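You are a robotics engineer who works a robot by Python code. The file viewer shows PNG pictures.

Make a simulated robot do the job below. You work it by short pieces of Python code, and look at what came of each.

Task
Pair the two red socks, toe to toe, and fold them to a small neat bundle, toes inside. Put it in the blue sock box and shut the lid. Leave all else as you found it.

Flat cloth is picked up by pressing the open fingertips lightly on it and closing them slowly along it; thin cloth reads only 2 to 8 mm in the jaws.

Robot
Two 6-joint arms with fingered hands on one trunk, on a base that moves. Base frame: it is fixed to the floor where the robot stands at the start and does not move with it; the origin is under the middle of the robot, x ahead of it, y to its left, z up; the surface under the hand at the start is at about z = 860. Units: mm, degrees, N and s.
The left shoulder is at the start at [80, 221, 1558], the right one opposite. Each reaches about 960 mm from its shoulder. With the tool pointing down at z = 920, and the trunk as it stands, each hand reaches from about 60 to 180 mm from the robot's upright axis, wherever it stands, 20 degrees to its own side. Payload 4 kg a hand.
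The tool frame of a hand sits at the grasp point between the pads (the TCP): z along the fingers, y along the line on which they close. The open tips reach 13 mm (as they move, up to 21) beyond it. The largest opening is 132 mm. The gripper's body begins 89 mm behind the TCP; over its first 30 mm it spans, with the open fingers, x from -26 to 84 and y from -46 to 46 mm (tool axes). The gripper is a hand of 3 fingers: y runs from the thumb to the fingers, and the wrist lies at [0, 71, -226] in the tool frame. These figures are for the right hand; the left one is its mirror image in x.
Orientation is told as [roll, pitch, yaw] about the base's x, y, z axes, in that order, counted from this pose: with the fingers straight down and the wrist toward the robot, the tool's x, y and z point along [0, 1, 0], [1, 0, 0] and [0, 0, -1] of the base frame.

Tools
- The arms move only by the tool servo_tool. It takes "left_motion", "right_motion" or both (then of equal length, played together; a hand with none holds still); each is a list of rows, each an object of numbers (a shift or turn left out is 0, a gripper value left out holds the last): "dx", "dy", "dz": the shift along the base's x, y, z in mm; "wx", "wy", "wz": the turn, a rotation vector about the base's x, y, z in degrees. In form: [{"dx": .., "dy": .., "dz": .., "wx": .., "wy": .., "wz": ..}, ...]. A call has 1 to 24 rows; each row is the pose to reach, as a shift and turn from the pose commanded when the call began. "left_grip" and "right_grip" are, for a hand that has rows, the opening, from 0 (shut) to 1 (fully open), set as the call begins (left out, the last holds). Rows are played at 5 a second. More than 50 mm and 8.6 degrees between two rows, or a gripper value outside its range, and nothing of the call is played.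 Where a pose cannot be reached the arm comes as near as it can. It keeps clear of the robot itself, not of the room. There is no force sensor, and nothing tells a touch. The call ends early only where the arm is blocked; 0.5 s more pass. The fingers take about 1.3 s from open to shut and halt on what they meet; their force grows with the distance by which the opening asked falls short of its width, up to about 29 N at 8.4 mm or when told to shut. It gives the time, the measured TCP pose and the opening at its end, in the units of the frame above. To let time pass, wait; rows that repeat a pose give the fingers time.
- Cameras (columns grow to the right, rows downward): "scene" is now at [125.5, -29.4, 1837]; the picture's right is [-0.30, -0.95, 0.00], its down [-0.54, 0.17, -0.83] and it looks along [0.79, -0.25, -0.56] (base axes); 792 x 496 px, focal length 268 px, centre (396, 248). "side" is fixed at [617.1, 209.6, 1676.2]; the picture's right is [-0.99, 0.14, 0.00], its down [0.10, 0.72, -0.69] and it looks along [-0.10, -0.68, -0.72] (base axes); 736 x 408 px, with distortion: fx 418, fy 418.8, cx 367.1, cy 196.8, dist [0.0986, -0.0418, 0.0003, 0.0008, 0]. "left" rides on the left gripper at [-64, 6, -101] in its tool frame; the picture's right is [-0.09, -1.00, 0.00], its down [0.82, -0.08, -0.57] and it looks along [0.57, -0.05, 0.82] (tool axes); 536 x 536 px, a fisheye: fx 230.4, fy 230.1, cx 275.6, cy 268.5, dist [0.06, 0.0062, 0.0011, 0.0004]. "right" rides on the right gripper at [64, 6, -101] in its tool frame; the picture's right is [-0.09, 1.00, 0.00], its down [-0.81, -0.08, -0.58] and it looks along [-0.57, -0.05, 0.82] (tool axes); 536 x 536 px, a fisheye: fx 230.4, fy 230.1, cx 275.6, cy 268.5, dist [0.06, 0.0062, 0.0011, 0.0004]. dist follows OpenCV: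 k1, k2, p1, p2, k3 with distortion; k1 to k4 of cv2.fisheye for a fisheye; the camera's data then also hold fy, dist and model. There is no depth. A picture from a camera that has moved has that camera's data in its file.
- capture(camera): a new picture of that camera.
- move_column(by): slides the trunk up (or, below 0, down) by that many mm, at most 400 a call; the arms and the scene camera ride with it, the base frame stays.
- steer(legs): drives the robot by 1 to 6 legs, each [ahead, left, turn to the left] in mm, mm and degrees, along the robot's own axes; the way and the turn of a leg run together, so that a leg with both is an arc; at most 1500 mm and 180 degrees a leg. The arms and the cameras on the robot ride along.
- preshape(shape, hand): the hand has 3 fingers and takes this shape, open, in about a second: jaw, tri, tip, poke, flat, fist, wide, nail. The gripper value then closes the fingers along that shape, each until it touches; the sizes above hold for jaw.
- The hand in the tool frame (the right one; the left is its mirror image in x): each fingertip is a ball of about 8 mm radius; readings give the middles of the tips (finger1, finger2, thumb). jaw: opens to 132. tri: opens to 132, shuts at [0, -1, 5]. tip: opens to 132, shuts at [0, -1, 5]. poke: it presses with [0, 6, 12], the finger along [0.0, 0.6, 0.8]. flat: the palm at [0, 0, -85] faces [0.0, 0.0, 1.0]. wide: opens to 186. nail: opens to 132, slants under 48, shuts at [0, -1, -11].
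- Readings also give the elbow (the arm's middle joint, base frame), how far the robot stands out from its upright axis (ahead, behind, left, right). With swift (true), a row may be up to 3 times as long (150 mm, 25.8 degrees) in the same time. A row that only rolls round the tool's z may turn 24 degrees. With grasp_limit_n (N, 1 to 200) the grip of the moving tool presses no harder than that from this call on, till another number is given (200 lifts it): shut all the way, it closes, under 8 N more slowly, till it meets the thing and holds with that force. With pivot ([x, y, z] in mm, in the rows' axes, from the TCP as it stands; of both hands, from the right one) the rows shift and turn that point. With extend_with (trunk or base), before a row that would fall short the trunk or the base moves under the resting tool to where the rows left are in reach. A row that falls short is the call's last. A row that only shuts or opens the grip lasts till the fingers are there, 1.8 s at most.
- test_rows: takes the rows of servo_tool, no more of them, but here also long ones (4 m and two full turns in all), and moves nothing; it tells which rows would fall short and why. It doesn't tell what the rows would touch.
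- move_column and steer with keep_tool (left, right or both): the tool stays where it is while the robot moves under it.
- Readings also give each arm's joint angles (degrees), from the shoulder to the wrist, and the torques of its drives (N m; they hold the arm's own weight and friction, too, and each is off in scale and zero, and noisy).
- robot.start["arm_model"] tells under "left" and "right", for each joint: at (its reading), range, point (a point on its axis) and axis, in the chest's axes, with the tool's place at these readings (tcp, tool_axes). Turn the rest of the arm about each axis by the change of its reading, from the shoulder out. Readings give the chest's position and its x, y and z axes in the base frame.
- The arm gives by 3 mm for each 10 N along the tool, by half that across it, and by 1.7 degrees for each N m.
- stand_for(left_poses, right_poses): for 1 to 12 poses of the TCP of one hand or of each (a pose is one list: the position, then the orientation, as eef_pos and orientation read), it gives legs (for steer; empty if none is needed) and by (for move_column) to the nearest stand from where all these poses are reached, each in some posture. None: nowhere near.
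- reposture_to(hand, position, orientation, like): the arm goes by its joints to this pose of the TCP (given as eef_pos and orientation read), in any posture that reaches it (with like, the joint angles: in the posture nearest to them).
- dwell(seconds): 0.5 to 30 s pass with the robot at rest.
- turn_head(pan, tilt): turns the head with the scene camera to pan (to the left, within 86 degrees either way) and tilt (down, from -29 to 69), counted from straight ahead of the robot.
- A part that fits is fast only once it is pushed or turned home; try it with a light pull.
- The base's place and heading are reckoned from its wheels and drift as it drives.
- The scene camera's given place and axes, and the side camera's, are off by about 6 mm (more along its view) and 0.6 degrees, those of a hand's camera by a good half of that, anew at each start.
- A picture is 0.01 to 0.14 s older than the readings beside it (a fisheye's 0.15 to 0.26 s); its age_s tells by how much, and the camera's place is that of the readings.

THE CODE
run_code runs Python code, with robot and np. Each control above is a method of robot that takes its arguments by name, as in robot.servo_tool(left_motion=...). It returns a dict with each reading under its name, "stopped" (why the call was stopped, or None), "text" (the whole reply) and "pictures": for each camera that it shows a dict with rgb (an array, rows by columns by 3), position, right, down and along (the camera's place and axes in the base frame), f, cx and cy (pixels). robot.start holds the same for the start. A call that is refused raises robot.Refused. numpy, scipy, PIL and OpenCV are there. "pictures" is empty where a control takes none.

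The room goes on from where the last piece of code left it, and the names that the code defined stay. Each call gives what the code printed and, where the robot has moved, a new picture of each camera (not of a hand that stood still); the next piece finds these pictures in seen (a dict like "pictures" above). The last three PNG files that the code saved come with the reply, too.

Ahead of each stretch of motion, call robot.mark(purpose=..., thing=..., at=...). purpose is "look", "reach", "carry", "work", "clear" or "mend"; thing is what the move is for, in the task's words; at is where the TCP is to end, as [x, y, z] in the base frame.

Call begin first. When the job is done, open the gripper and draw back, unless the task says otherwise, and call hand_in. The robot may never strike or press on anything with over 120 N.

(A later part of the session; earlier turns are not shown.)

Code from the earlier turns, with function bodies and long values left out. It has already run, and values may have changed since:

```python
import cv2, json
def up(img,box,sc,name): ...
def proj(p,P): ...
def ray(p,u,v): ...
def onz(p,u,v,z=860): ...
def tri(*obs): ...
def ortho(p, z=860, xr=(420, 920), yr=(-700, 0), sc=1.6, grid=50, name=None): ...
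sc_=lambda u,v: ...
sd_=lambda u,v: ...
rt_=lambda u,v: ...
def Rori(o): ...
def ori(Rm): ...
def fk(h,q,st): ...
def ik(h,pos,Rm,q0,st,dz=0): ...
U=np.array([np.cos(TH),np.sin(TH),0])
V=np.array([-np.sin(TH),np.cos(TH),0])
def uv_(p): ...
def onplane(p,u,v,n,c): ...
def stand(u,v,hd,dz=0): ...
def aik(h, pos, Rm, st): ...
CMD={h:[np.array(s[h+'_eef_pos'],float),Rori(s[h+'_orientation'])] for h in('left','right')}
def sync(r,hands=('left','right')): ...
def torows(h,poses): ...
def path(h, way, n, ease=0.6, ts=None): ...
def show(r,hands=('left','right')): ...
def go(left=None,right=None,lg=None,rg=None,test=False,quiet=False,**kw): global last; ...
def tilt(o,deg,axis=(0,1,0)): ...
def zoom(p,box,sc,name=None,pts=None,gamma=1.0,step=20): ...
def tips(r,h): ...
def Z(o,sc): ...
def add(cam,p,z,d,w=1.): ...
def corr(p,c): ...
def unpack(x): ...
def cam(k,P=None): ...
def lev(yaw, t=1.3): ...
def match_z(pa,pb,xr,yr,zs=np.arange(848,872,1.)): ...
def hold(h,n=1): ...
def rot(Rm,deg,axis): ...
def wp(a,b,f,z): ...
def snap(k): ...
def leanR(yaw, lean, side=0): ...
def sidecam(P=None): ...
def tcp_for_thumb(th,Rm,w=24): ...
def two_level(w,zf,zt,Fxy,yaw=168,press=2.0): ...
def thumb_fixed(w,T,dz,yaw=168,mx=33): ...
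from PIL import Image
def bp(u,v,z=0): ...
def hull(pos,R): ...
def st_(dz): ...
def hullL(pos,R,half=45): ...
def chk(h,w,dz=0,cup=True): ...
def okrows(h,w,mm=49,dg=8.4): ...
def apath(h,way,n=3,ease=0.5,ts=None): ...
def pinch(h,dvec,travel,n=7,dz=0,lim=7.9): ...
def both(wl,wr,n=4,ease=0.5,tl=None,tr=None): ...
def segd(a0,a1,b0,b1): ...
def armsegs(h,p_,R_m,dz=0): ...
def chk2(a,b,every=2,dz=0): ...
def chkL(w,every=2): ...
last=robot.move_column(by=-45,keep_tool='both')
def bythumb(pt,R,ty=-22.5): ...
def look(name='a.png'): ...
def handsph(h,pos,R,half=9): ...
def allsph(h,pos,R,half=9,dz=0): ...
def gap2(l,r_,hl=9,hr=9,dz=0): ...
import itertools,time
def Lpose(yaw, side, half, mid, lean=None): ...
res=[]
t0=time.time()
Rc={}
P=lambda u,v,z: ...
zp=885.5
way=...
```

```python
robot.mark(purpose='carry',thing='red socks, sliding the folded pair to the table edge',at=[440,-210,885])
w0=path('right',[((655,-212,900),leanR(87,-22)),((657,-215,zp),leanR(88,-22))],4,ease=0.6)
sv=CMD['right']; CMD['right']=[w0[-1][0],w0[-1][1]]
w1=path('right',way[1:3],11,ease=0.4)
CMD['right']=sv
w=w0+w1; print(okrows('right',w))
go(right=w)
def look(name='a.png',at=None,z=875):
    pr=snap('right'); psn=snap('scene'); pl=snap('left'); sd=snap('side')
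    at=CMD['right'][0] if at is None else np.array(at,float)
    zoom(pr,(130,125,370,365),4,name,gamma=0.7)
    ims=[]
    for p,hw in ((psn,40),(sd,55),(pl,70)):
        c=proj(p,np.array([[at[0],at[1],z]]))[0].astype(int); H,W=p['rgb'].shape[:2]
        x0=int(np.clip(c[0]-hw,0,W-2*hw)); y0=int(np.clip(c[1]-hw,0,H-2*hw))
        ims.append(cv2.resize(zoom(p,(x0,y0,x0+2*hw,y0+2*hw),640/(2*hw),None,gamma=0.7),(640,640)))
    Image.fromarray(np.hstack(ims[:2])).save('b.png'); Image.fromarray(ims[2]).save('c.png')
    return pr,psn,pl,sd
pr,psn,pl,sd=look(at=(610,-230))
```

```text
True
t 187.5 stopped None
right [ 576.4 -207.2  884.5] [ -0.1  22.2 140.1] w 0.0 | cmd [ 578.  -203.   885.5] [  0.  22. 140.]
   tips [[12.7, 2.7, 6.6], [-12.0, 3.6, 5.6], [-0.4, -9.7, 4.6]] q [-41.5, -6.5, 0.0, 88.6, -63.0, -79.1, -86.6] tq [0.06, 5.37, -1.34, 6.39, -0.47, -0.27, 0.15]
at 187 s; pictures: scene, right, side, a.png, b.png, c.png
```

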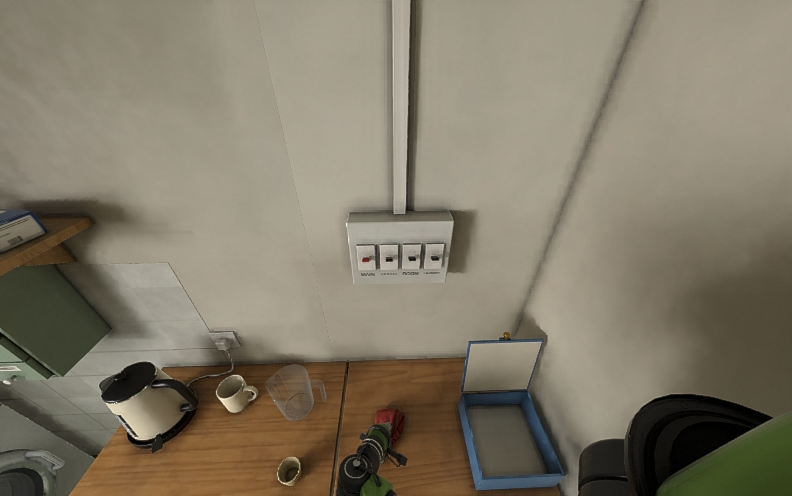

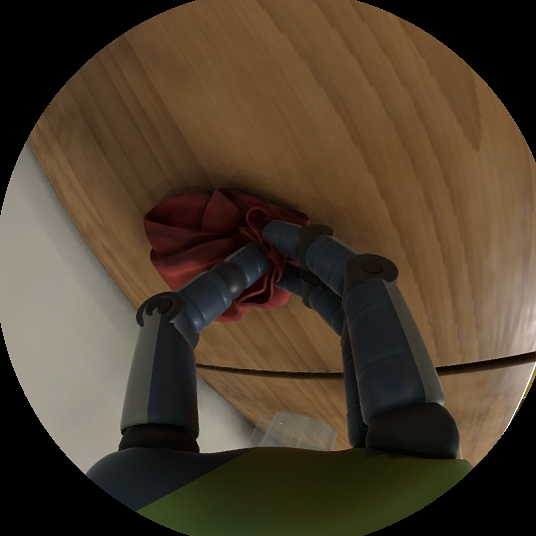

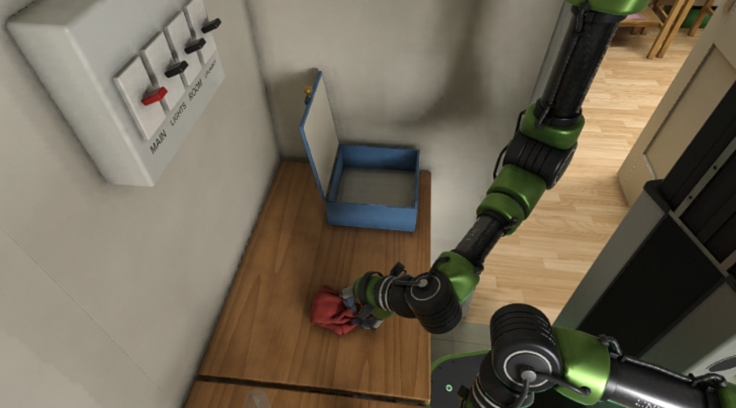

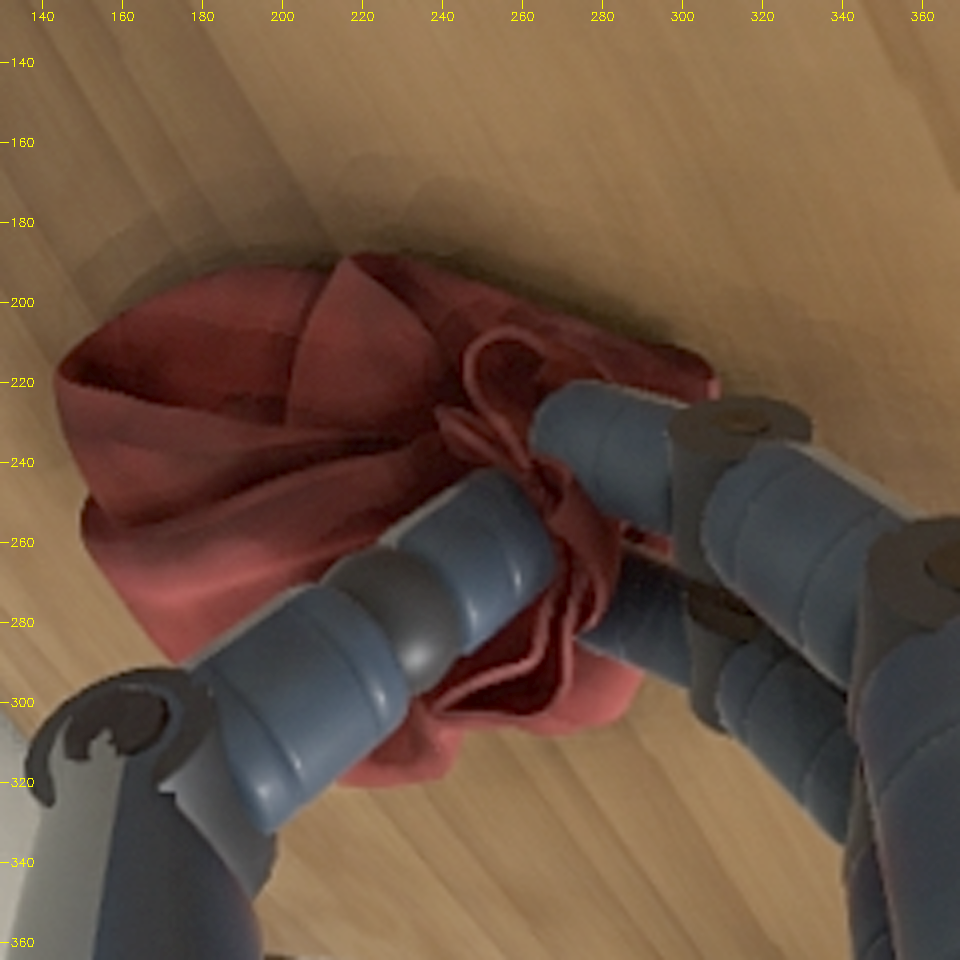

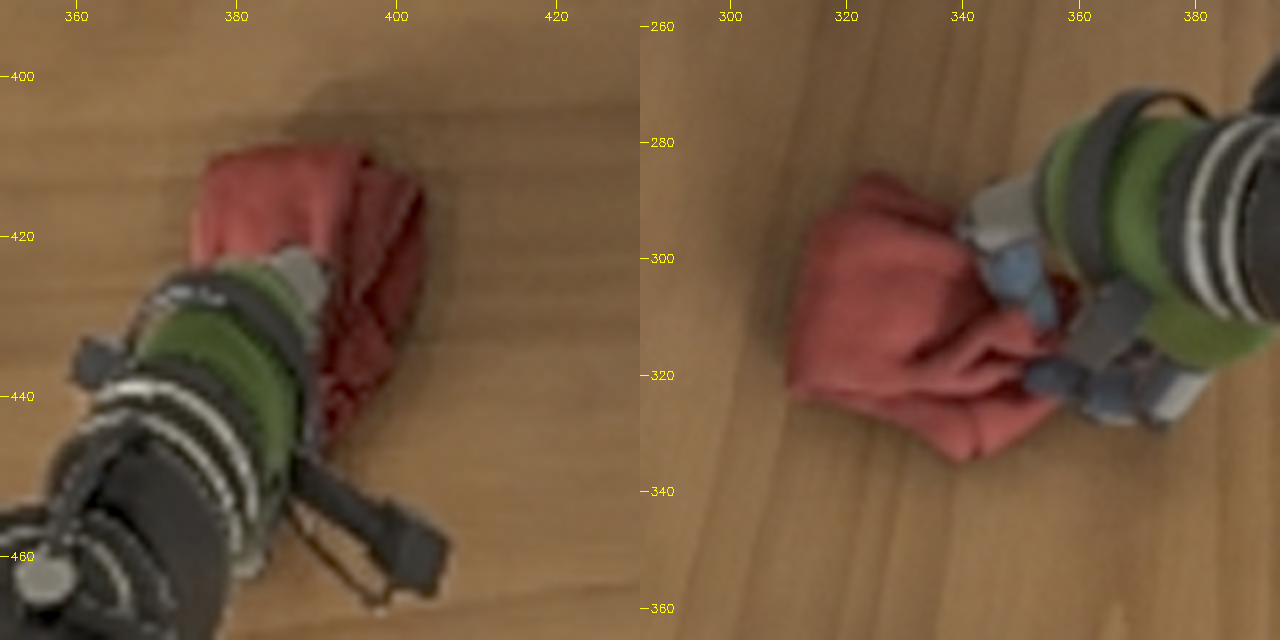

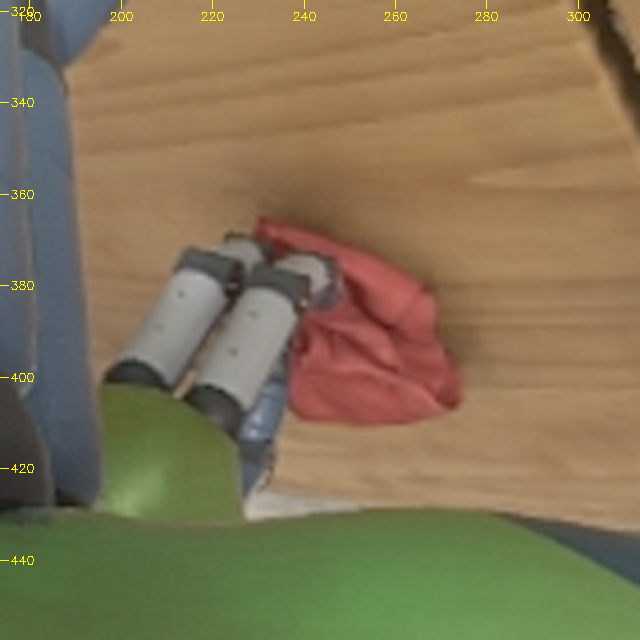

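```python
a,_=ortho(sidecam({'side':sd}),z=875,xr=(540,720),yr=(-320,-140),sc=4,grid=20)
b,_=ortho(pr,z=875,xr=(540,720),yr=(-320,-140),sc=4,grid=20)
Image.fromarray(np.hstack([a,b])).save('a.png')
```

```text
at 187 s; pictures: a.png
```

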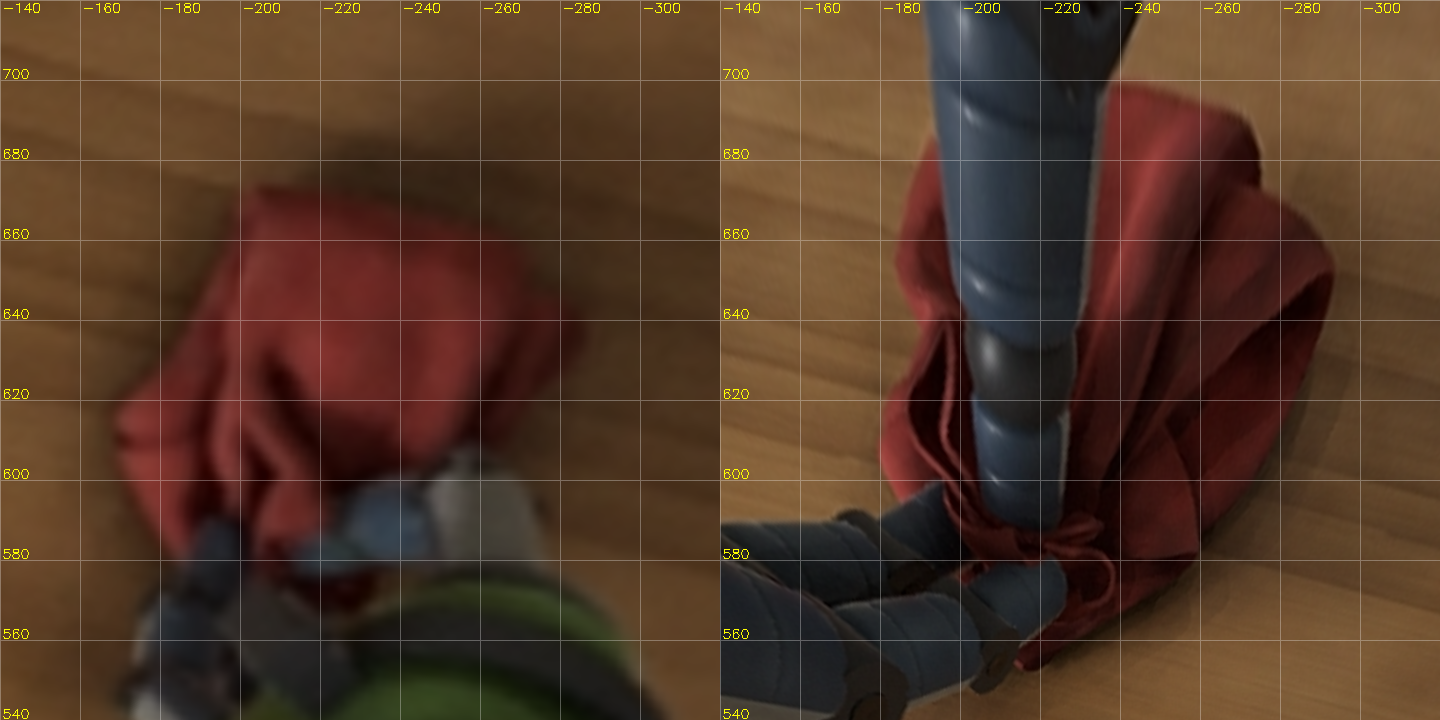

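```python
acc=np.mean([snap('right')['rgb'].astype(float) for _ in range(6)],0)
q=dict(pr); q['rgb']=np.clip(acc*1.8,0,255).astype(np.uint8)
zoom(q,(135,175,265,275),8,'a.png',gamma=0.75,step=10);
```

```text
at 187 s; pictures: a.png
```

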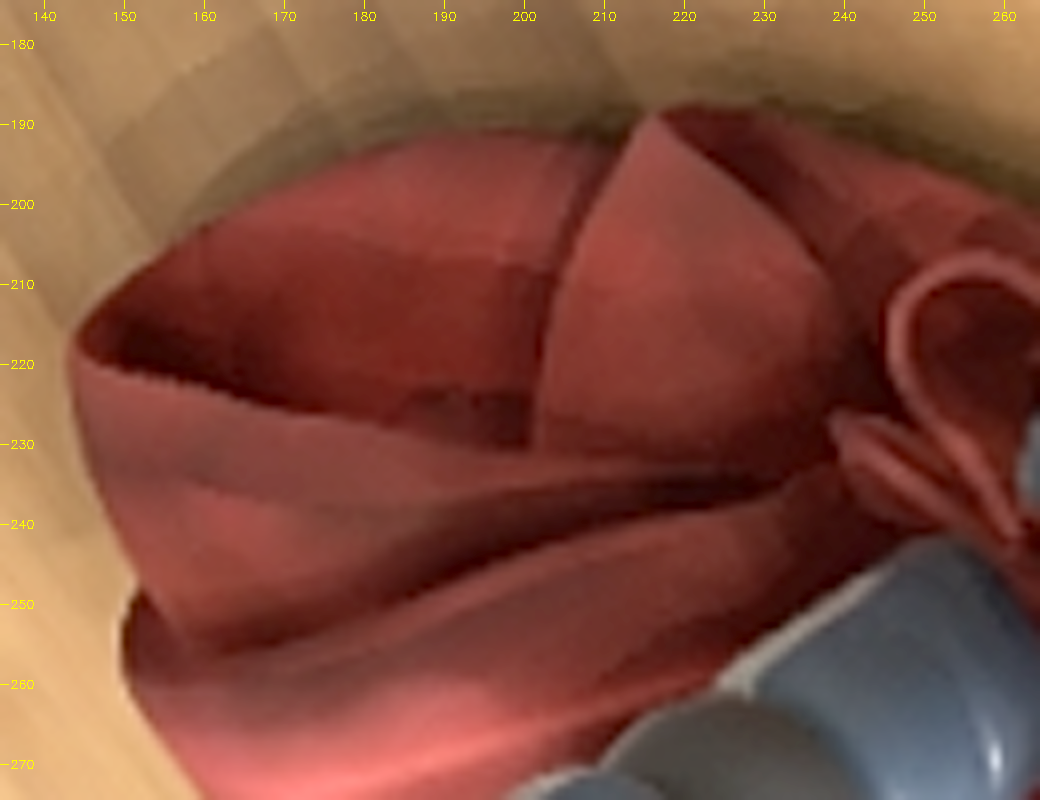

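```python
w=path('right',[((512,-205,zp+0.5),leanR(158,-22)),((443,-208,zp+0.5),leanR(170,-22))],9,ease=0.6)
print(okrows('right',w), gap2(CMD['left'],w[-1],18), gap2(CMD['left'],w[3],18))
go(right=w)
pr,psn,pl,sd=look(at=(480,-205))
```

```text
True gap 128 at [389. -11. 998.] | L q [ 124.  -24.  -89. -111.] D 404 zmin 933 | R q [106. -65. -67. -86.] D 491 gap 75 at [ 395.   -5. 1010.] | L q [ 124.  -24.  -89. -111.] D 404 zmin 933 | R q [ 97. -63. -71. -90.] D 534
t 189.8 stopped None
right [ 441.9 -211.7  884.2] [ -0.2  22.1 170. ] w 0.0 | cmd [ 443. -208.  886.] [  0.  22. 170.]
   tips [[12.7, 2.7, 6.6], [-12.0, 3.6, 5.6], [-0.4, -9.7, 4.6]] q [-61.1, -30.6, 0.0, 106.8, -65.0, -67.4, -85.8] tq [0.28, -1.73, -1.26, 6.96, -0.64, -0.24, 0.11]
at 190 s; pictures: scene, right, side, a.png, b.png, c.png
```

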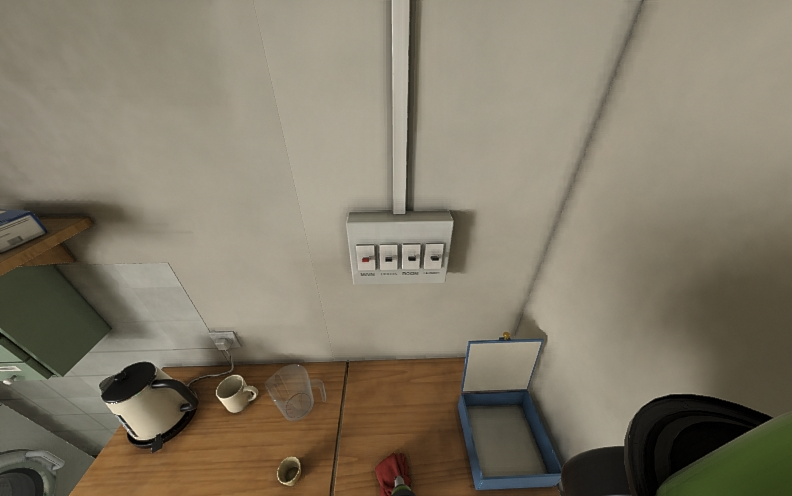

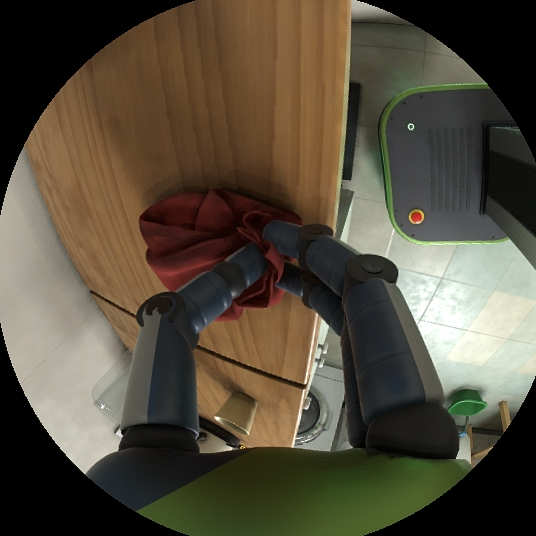

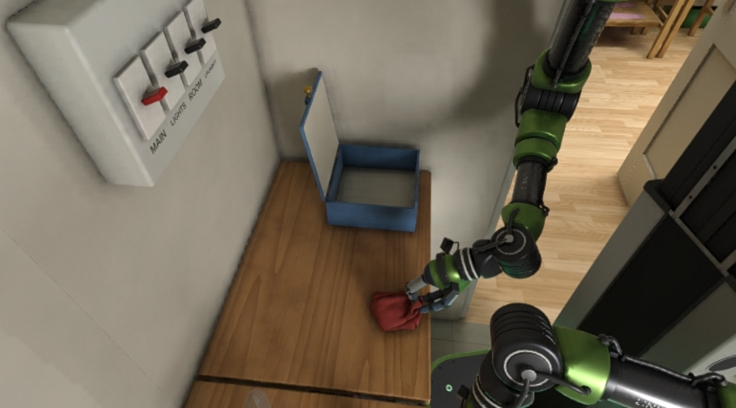

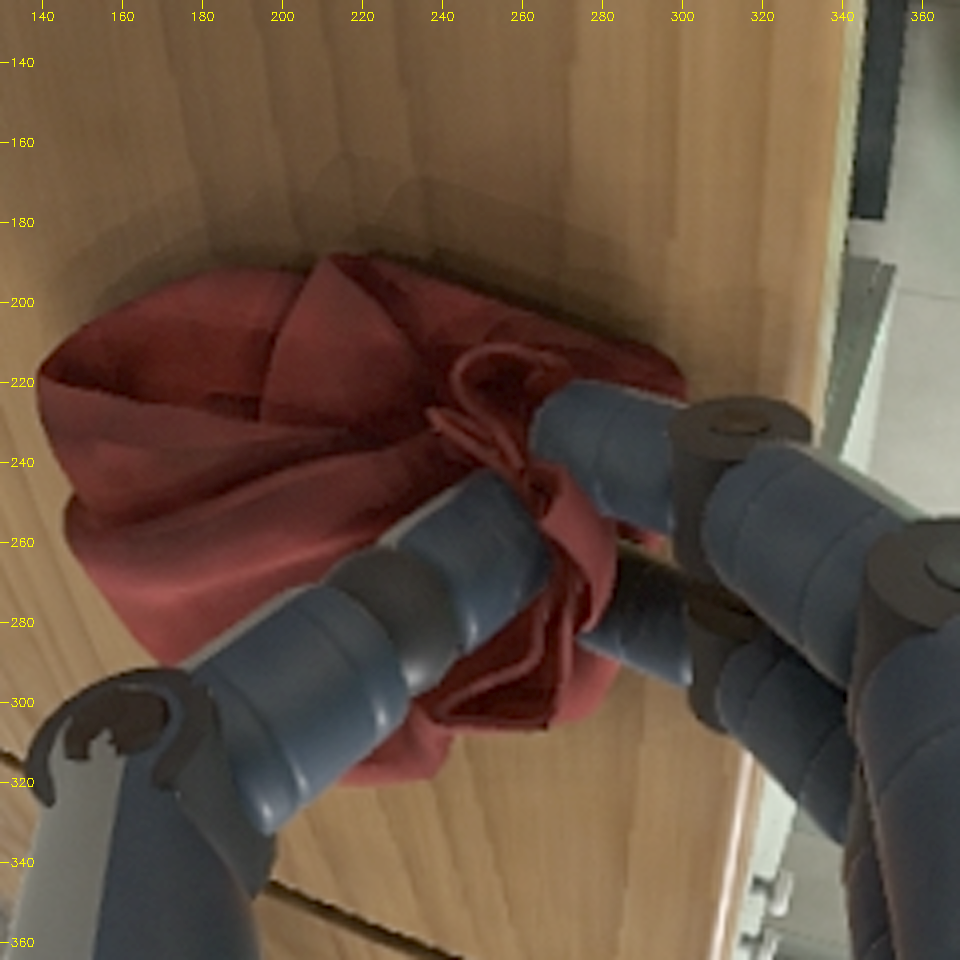

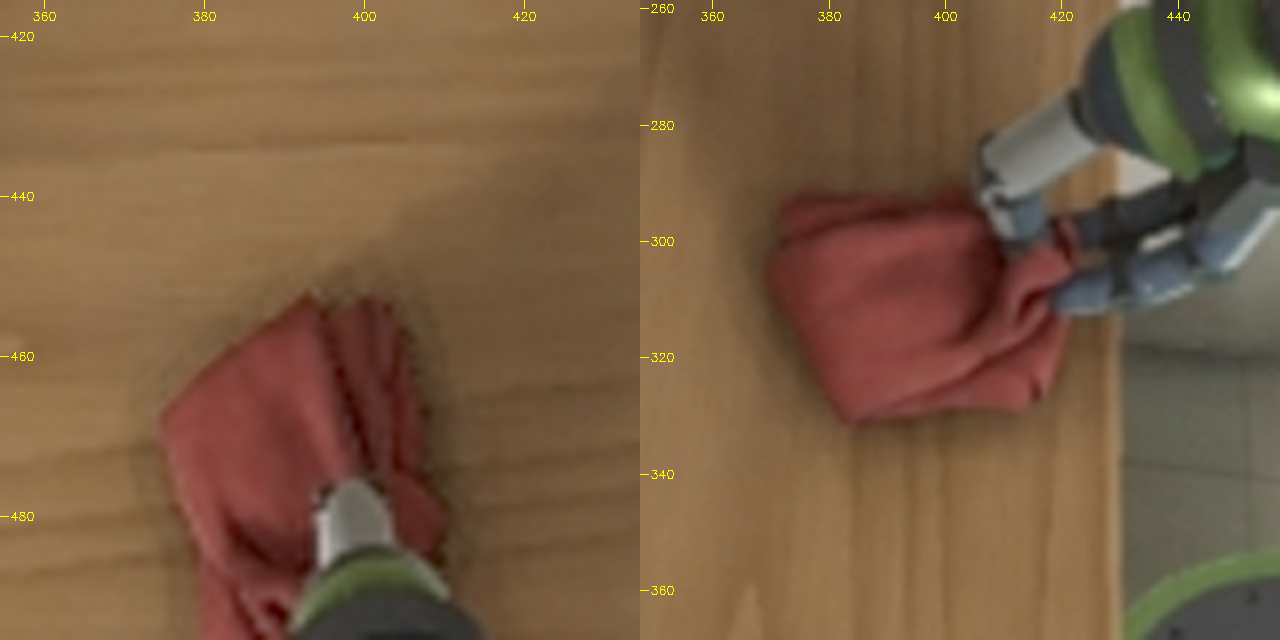

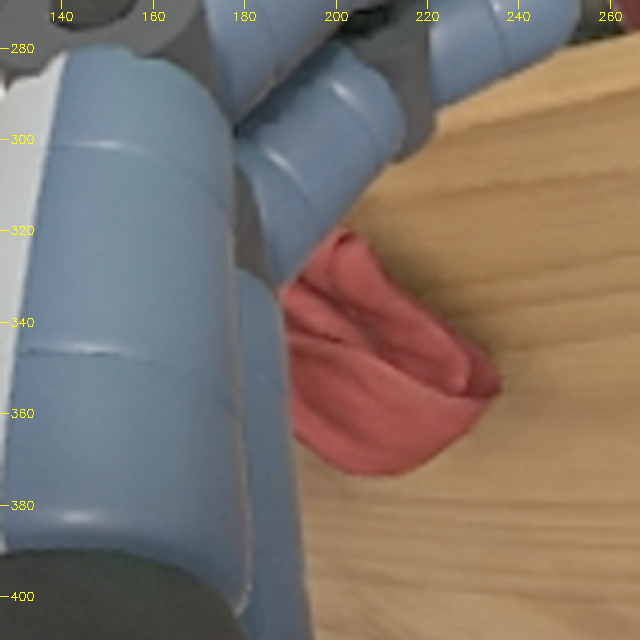

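```python
def orthuv(p,z=870,ur=(420,620),vr=(-170,30),sc=3.6,grid=20,gamma=0.75):
    us=ur[1]-np.arange(int((ur[1]-ur[0])*sc))/sc; vs=vr[1]-np.arange(int((vr[1]-vr[0])*sc))/sc
    A,B=np.meshgrid(us,vs,indexing='ij')
    X=A[...,None]*np.array(U)+B[...,None]*np.array(V)+np.array([0,0,z])
    uv=proj(p,X).astype(np.float32); im=cv2.remap(p['rgb'],uv[...,0],uv[...,1],cv2.INTER_CUBIC)
    im=(255*(im/255.)**gamma).astype(np.uint8); ov=im.copy()
    gu=range(int(np.ceil(ur[0]/grid)*grid),int(ur[1])+1,grid); gv=range(int(np.ceil(vr[0]/grid)*grid),int(vr[1])+1,grid)
    for x in gu: r=int((ur[1]-x)*sc); cv2.line(ov,(0,r),(im.shape[1],r),(255,255,255),1)
    for y in gv: c=int((vr[1]-y)*sc); cv2.line(ov,(c,0),(c,im.shape[0]),(255,255,255),1)
    im=cv2.addWeighted(im,0.75,ov,0.25,0)
    for x in gu: cv2.putText(im,str(x),(2,int((ur[1]-x)*sc)-2),0,0.45,(255,255,0),1)
    for y in gv: cv2.putText(im,str(y),(int((vr[1]-y)*sc)+2,12),0,0.45,(255,255,0),1)
    return im
sc_=sidecam({'side':sd})
Image.fromarray(np.hstack([orthuv(sc_,875),orthuv(psn,880)])).save('a.png')
Image.fromarray(np.hstack([orthuv(pr,860),orthuv(pl,868)])).save('b.png')
print(uv_(np.array(last['right_eef_pos'])), [uv_(t) for t in tips(last,'right')])
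for px in [(344,130),(337,200),(313,350)]: print(uv_(onz(pr,*px,860)))
```

```text
[480.8 -94.3 884.2] [array([ 481.8, -107. ,  877. ]), array([478.6, -82.4, 877.7]), array([491.5, -93.1, 883.6])]
[ 457.6 -157.9  860. ]
[ 458.  -122.7  860. ]
[459.5  12.  860. ]
at 190 s; pictures: a.png, b.png
```

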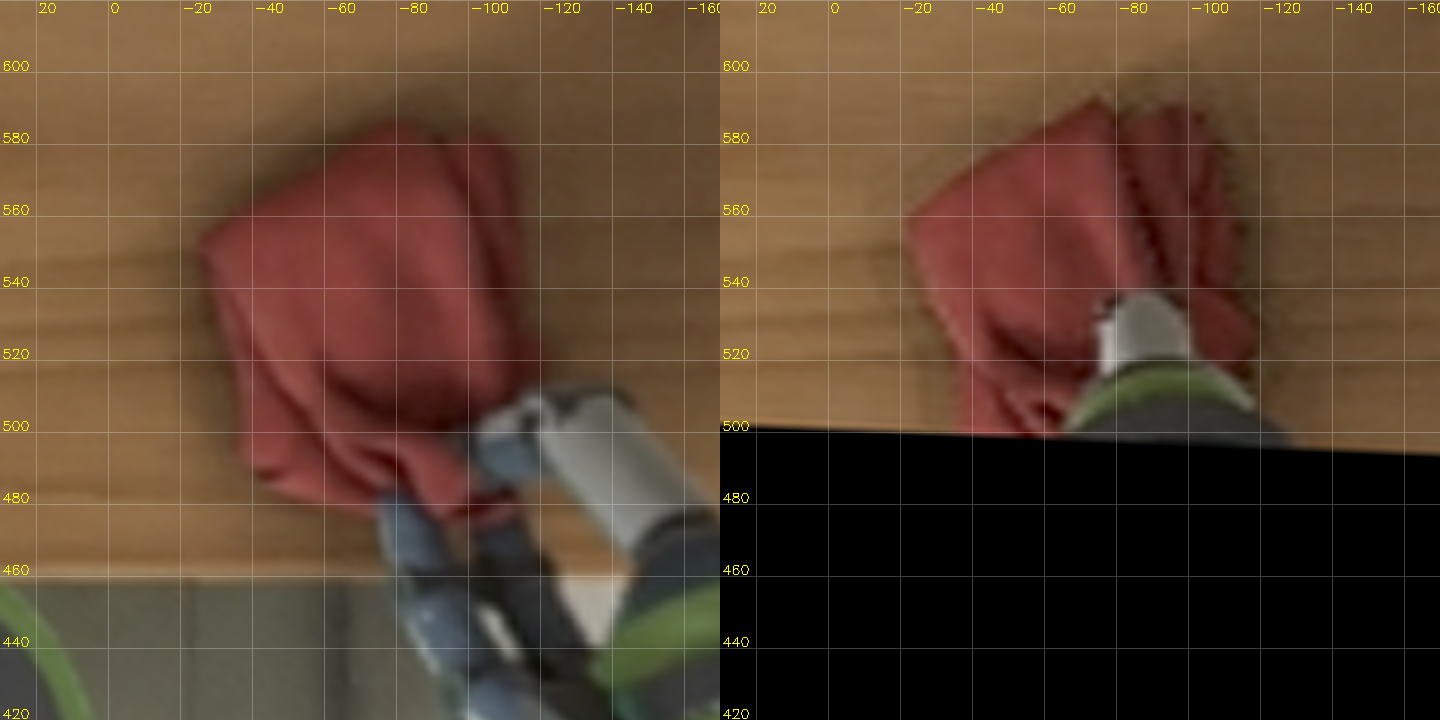

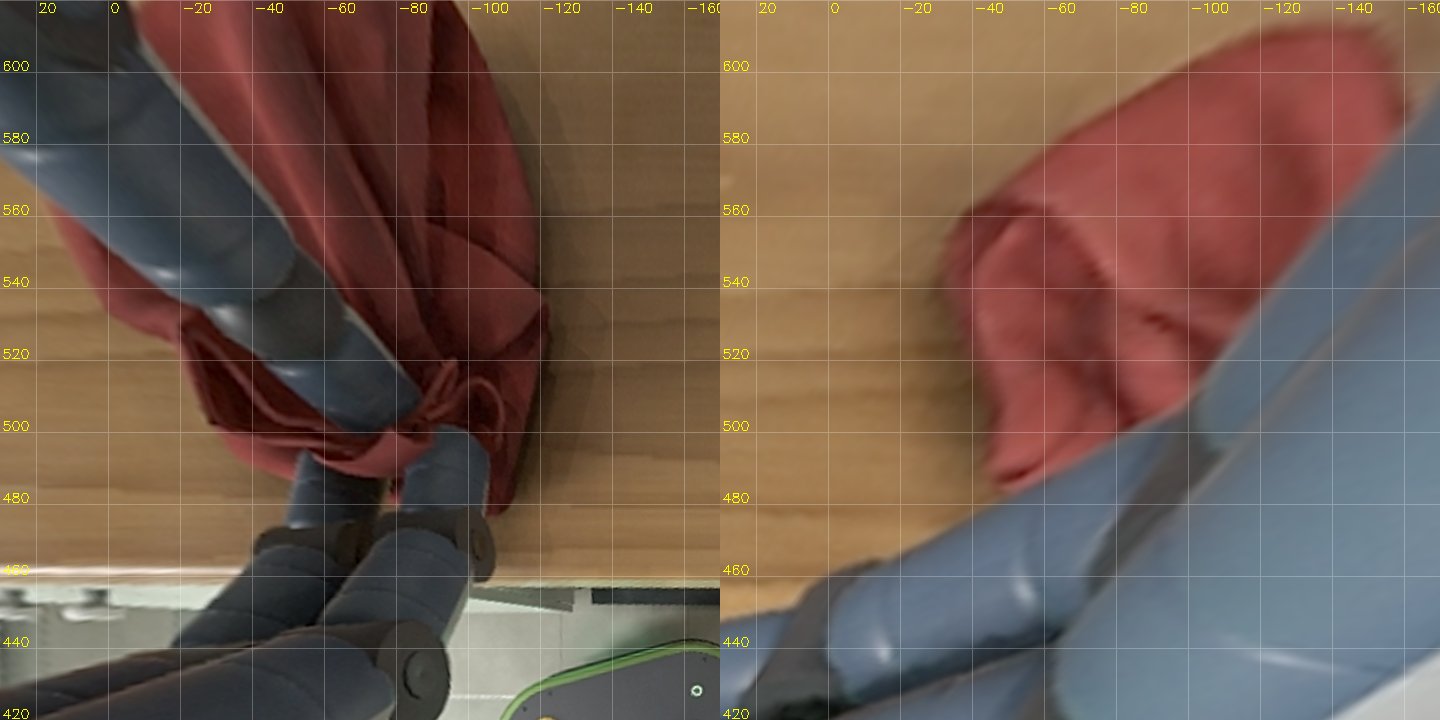

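```python
pA,RA,lnA=Lpose(-198,-35,13,P(507,-50,877.5)); print(pA,uv_(pA),lnA)
rp1=(P(480,-88,912),leanR(168,-24)); rp2=(P(445,-76,905),leanR(162,-30))
for rp in (CMD['right'],rp1,rp2): print(gap2((pA,RA),rp,13))
hov=pA+np.array([0,0,14])+8*np.array(V)
a,b=both([(P(470,40,935),leanR(-168,15,-20)),(hov,RA)],[rp1],n=8,ease=0.6)
print(len(a))
for i in range(0,len(a),2): print(a[i][0].round(),gap2(a[i],b[i],13))
go(left=a,right=b,test=True);
c,r=handsph('left',pA,RA,13); print(np.array([uv_(x) for x in c[[0,4,10,14,20,24]]]).round())
```

```text
[ 479.1 -178.2  884.4] [508.5 -52.6 884.4] 21.0
gap 11 at [ 463. -183.  891.] | L q [  85.   34.  -61. -176.] D 582 zmin 869 | R q [106. -65. -66. -87.] D 491
gap 9 at [ 459. -175.  902.] | L q [  85.   34.  -61. -176.] D 582 zmin 869 | R q [110. -66. -72. -87.] D 474
gap 18 at [ 456. -166.  914.] | L q [  85.   34.  -61. -176.] D 582 zmin 869 | R q [103. -69. -93. -76.] D 506
12
[416.  20. 950.] gap 121 at [393. -19. 998.] | L q [ 124.  -23.  -87. -113.] D 406 zmin 934 | R q [107. -65. -67. -87.] D 490
[436. -12. 947.] gap 99 at [405. -42. 998.] | L q [ 122.  -17.  -80. -119.] D 417 zmin 931 | R q [107. -65. -68. -87.] D 487
[457. -54. 940.] gap 76 at [418. -69. 991.] | L q [ 118.   -8.  -70. -129.] D 438 zmin 924 | R q [108. -65. -69. -87.] D 484
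[470. -97. 930.] gap 61 at [428. -96. 982.] | L q [ 111.    6.  -63. -145.] D 470 zmin 915 | R q [109. -65. -70. -87.] D 480
[ 478. -135.  916.] gap 42 at [ 463. -144.  922.] | L q [ 101.   20.  -63. -160.] D 517 zmin 900 | R q [109. -65. -71. -87.] D 477
[ 481. -162.  903.] gap 19 at [ 465. -168.  909.] | L q [  91.   31.  -63. -172.] D 557 zmin 887 | R q [110. -65. -72. -87.] D 474
left hand would fall short: row 12 (row 12: joint 6 at its end (1 is at the shoulder); short by 7.0 mm and 3.0 degrees; another posture of the arm reaches the last pose; with extend_with the robot looks for a place from which the rows are in reach)
left fingertips at the last pose, as now bent (base frame): [[468.0, -154.0, 892.0], [461.0, -173.0, 905.0], [495.0, -181.0, 888.0]]
right fingertips at the last pose, as now bent (base frame): [[440.0, -220.0, 905.0], [443.0, -197.0, 905.0], [453.0, -211.0, 912.0]]
[[494. -62. 891.]
 [472. -32. 936.]
 [495. -42. 877.]
 [474.  -8. 920.]
 [519. -58. 878.]
 [580. -50. 894.]]
at 190 s; pictures: scene, side
```

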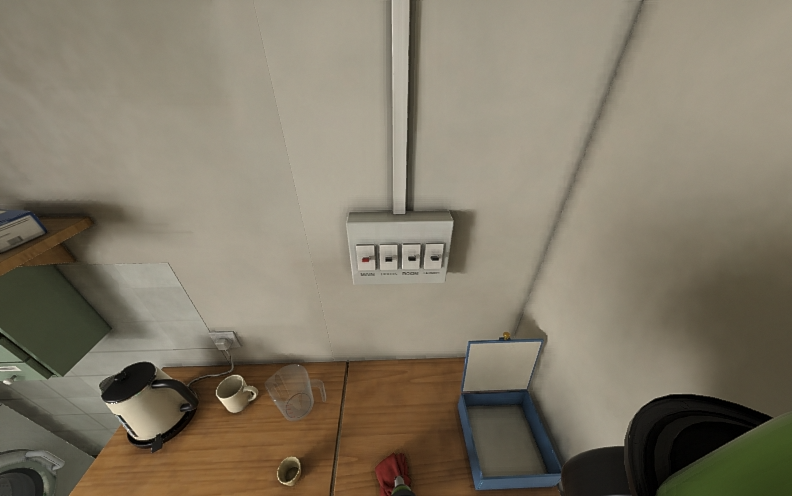

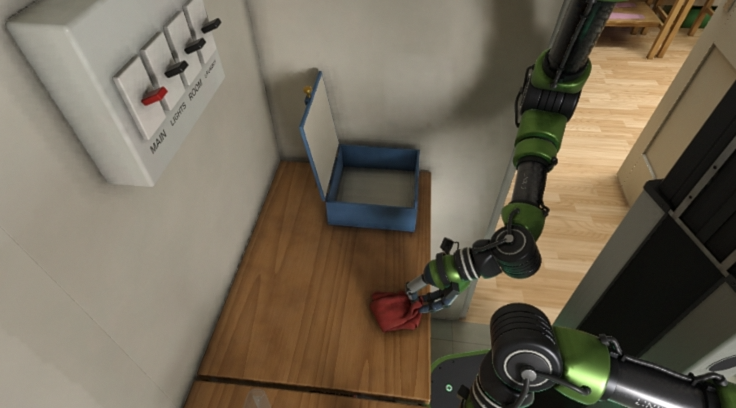

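```python
rp1=(P(478,-96,908),leanR(168,-26)); rp2=(P(442,-92,902),leanR(164,-30))
Rs=[allsph('right',*rp,9,0) for rp in (rp1,((rp1[0]+rp2[0])/2,rp2[1]),rp2)]
res=[]
for yaw,side,lean in itertools.product((-196,-190,-184,-178),(-15,-22,-30,-38),(0,5,10)):
    Rm=leanR(yaw,lean,side); half=12
    f=Rm@np.array([-12,half,5.]); f2=Rm@np.array([12,half,5.]); th=Rm@np.array([0,-half,4.])
    p=P(499,-49,877.5)-f
    c,r,q,D=allsph('left',p,Rm,half,0)
    g=[(np.linalg.norm(c[:,None]-o[0][None],axis=-1)-r[:,None]-o[1][None]).min() for o in Rs]
    if q[6]>-170: print(yaw,side,lean,np.round(g),'q',q[4:].round(),'f2',uv_(p+f2).round(),'th',uv_(p+th).round(),'thk',uv_(c[24]).round())
```

```text
-196 -15 0 [-1.  7.  8.] q [ -11.  -47. -141.] f2 [498. -72. 884.] th [523. -61. 882.] thk [573. -52. 920.]
-196 -15 5 [1. 9. 8.] q [  -5.  -52. -146.] f2 [498. -72. 884.] th [523. -61. 880.] thk [576. -54. 914.]
-196 -15 10 [2. 9. 8.] q [  -1.  -56. -150.] f2 [498. -72. 884.] th [522. -62. 878.] thk [579. -56. 907.]
-196 -22 0 [ 3. 11. 12.] q [  -0.  -42. -147.] f2 [498. -71. 886.] th [523. -60. 883.] thk [573. -47. 920.]
-196 -22 5 [ 4. 13. 13.] q [   5.  -47. -152.] f2 [498. -71. 886.] th [523. -61. 881.] thk [576. -49. 914.]
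-196 -22 10 [ 6. 14. 14.] q [   9.  -52. -156.] f2 [498. -71. 886.] th [522. -62. 879.] thk [579. -52. 908.]
-196 -30 0 [ 7. 14. 17.] q [  14.  -37. -157.] f2 [498. -70. 890.] th [523. -60. 884.] thk [573. -41. 919.]
-196 -30 5 [ 8. 17. 19.] q [  18.  -43. -161.] f2 [498. -70. 890.] th [523. -61. 883.] thk [576. -44. 913.]
-196 -30 10 [ 9. 18. 20.] q [  21.  -49. -164.] f2 [498. -70. 890.] th [522. -62. 881.] thk [579. -48. 907.]
-190 -15 0 [-2.  6.  3.] q [ -17.  -49. -131.] f2 [501. -72. 884.] th [524. -58. 882.] thk [573. -44. 920.]
-190 -15 5 [-0.  6.  4.] q [ -11.  -53. -137.] f2 [501. -72. 884.] th [524. -59. 880.] thk [576. -46. 914.]
-190 -15 10 [2. 6. 4.] q [  -5.  -56. -142.] f2 [501. -72. 884.] th [524. -60. 878.] thk [579. -47. 907.]
-190 -22 0 [1. 9. 9.] q [  -9.  -42. -136.] f2 [501. -71. 886.] th [524. -58. 883.] thk [572. -39. 920.]
-190 -22 5 [ 3. 11. 10.] q [  -2.  -47. -142.] f2 [501. -71. 886.] th [524. -59. 881.] thk [576. -41. 914.]
-190 -22 10 [ 5. 11. 11.] q [   4.  -52. -147.] f2 [501. -71. 886.] th [524. -59. 879.] thk [579. -44. 908.]
-190 -30 0 [ 5. 14. 14.] q [   5.  -36. -144.] f2 [501. -70. 890.] th [524. -57. 884.] thk [572. -33. 919.]
-190 -30 5 [ 7. 15. 16.] q [  11.  -41. -151.] f2 [501. -70. 890.] th [524. -58. 883.] thk [576. -36. 913.]
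-190 -30 10 [10. 16. 17.] q [  16.  -47. -155.] f2 [501. -70. 890.] th [524. -59. 881.] thk [578. -39. 907.]
-190 -38 0 [10. 17. 19.] q [  22.  -31. -158.] f2 [500. -68. 892.] th [524. -56. 886.] thk [572. -27. 917.]
-190 -38 5 [11. 19. 22.] q [  27.  -38. -163.] f2 [500. -68. 892.] th [524. -57. 884.] thk [575. -31. 912.]
-190 -38 10 [12. 20. 23.] q [  30.  -44. -166.] f2 [500. -68. 892.] th [524. -59. 882.] thk [578. -35. 907.]
-184 -15 0 [-6.  3. -1.] q [ -23.  -51. -122.] f2 [503. -72. 884.] th [525. -56. 882.] thk [572. -36. 920.]
-184 -15 5 [-0.  3. -0.] q [ -16.  -54. -129.] f2 [503. -72. 884.] th [525. -56. 880.] thk [575. -38. 914.]
-184 -15 10 [2. 4. 1.] q [ -10.  -57. -134.] f2 [503. -72. 884.] th [525. -57. 878.] thk [578. -39. 907.]
-184 -22 0 [0. 7. 5.] q [ -16.  -44. -124.] f2 [503. -71. 886.] th [525. -55. 883.] thk [571. -31. 920.]
-184 -22 5 [3. 8. 6.] q [  -8.  -48. -132.] f2 [503. -71. 886.] th [525. -56. 881.] thk [575. -33. 914.]
-184 -22 10 [5. 9. 7.] q [  -2.  -51. -138.] f2 [503. -71. 886.] th [525. -57. 879.] thk [578. -35. 908.]
-184 -30 0 [ 4. 12. 11.] q [  -6.  -36. -130.] f2 [503. -69. 890.] th [524. -54. 884.] thk [570. -26. 919.]
-184 -30 5 [ 6. 13. 13.] q [   3.  -40. -139.] f2 [503. -69. 890.] th [525. -55. 883.] thk [574. -28. 913.]
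-184 -30 10 [ 9. 15. 15.] q [  10.  -45. -146.] f2 [503. -69. 890.] th [525. -56. 881.] thk [577. -31. 907.]
-184 -38 0 [ 8. 16. 16.] q [  10.  -28. -141.] f2 [502. -68. 892.] th [524. -53. 886.] thk [569. -20. 917.]
-184 -38 5 [10. 17. 19.] q [  18.  -34. -150.] f2 [502. -68. 892.] th [524. -55. 884.] thk [573. -23. 912.]
-184 -38 10 [12. 19. 21.] q [  24.  -40. -156.] f2 [502. -68. 892.] th [524. -56. 882.] thk [576. -27. 907.]
-178 -15 0 [-14.  -2.  -4.] q [ -28.  -55. -114.] f2 [506. -71. 884.] th [525. -53. 882.] thk [570. -29. 920.]
-178 -15 5 [ 0.  1. -3.] q [ -20.  -56. -120.] f2 [506. -71. 884.] th [525. -54. 880.] thk [574. -30. 914.]
-178 -15 10 [ 3.  2. -2.] q [ -14.  -59. -126.] f2 [506. -71. 884.] th [525. -54. 878.] thk [577. -31. 907.]
-178 -22 0 [0. 4. 1.] q [ -23.  -47. -114.] f2 [505. -70. 886.] th [525. -52. 883.] thk [569. -24. 920.]
-178 -22 5 [3. 5. 2.] q [ -14.  -49. -122.] f2 [505. -70. 886.] th [525. -53. 881.] thk [573. -25. 914.]
-178 -22 10 [5. 7. 4.] q [  -7.  -52. -129.] f2 [505. -70. 886.] th [525. -54. 879.] thk [576. -27. 908.]
-178 -30 0 [3. 9. 7.] q [ -16.  -37. -116.] f2 [505. -69. 890.] th [525. -52. 884.] thk [567. -18. 919.]
-178 -30 5 [ 6. 11.  9.] q [  -6.  -40. -127.] f2 [505. -69. 890.] th [525. -53. 883.] thk [571. -21. 913.]
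-178 -30 10 [ 8. 12. 11.] q [   3.  -44. -135.] f2 [505. -69. 890.] th [525. -54. 881.] thk [575. -23. 907.]
-178 -38 0 [ 7. 14. 13.] q [  -5.  -28. -123.] f2 [504. -67. 892.] th [525. -51. 886.] thk [565. -13. 917.]
-178 -38 5 [ 9. 16. 16.] q [   7.  -32. -136.] f2 [504. -67. 892.] th [525. -52. 884.] thk [570. -16. 912.]
-178 -38 10 [12. 17. 18.] q [  16.  -37. -145.] f2 [504. -67. 892.] th [525. -53. 882.] thk [574. -19. 907.]
at 190 s; pictures: none, as the robot has not moved
```

```python
RA=leanR(-184,10,-38); fA=RA@np.array([-12,12,5.])
pA=P(499,-48,877.5)-fA
hov=pA+np.array([0,0,12])+26*np.array(V)
a,b=both([(P(475,55,935),leanR(-160,12,-20)),(hov,RA)],[rp1],n=8,ease=0.6)
print(len(a))
for i in list(range(0,len(a),3))+[len(a)-1]: print(a[i][0].round(),gap2(a[i],b[i],13))
r=go(left=a,right=b,test=True)
if 'every row is in reach' in r['text']:
    robot.mark(purpose='reach',thing='red socks, holding the stack down to draw the fold tight',at=list(map(float,pA.round())))
    go(left=a,right=b,lg=0.06)
    pr,psn,pl,sd=look(at=(485,-190))
    zoom(pl,(150,120,430,400),3.4,'c.png',gamma=0.8,pts=[P(499,-48,870),P(524,-55,872)]);
```

```text
10
[419.  20. 950.] gap 121 at [396. -19. 998.] | L q [ 124.  -23.  -86. -113.] D 407 zmin 934 | R q [107. -65. -67. -87.] D 490
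[462. -38. 941.] gap 89 at [424. -60. 991.] | L q [ 119.  -14.  -70. -121.] D 431 zmin 926 | R q [107. -66. -69. -86.] D 486
[ 484. -108.  921.] gap 69 at [ 438. -106.  969.] | L q [ 109.    7.  -52. -141.] D 480 zmin 905 | R q [108. -67. -72. -84.] D 482
[ 490. -155.  899.] gap 36 at [ 475. -165.  904.] | L q [  98.   28.  -44. -162.] D 530 zmin 881 | R q [109. -68. -74. -84.] D 479
[ 490. -155.  899.] gap 36 at [ 475. -165.  904.] | L q [  98.   28.  -44. -162.] D 530 zmin 881 | R q [109. -68. -74. -84.] D 479
every row is in reach
left fingertips at the last pose, as now bent (base frame): [[473.0, -145.0, 889.0], [471.0, -164.0, 903.0], [508.0, -161.0, 891.0]]
right fingertips at the last pose, as now bent (base frame): [[436.0, -228.0, 901.0], [440.0, -204.0, 901.0], [449.0, -218.0, 908.0]]
t 193.3 stopped None
left [ 488.6 -154.2  896.6] [ 38.4  -7.8 169.8] w 6.4 | cmd [ 489.7 -154.8  899.1] [ 38.4  -7.9 169.8]
   tips [[-11.3, 12.2, 4.3], [12.0, 12.4, 5.7], [-0.6, -12.7, 5.7]] q [-25.2, -14.2, 0.0, 98.0, 28.0, -43.3, -162.3] tq [-0.3, 4.71, -0.8, 7.61, 0.48, 0.53, -0.06]
right [ 438.6 -215.8  908.2] [ -0.4  25.9 167.8] w 0.0 | cmd [ 438.7 -212.6  908. ] [  0.  26. 168.]
   tips [[12.7, 2.7, 6.6], [-12.0, 3.6, 5.6], [-0.4, -9.7, 4.6]] q [-66.5, -31.6, 0.0, 109.5, -68.0, -75.1, -82.9] tq [0.23, -1.22, -1.32, 7.85, -0.74, -0.27, 0.04]
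at 193 s; pictures: scene, right, left, side, a.png, b.png, c.png
```

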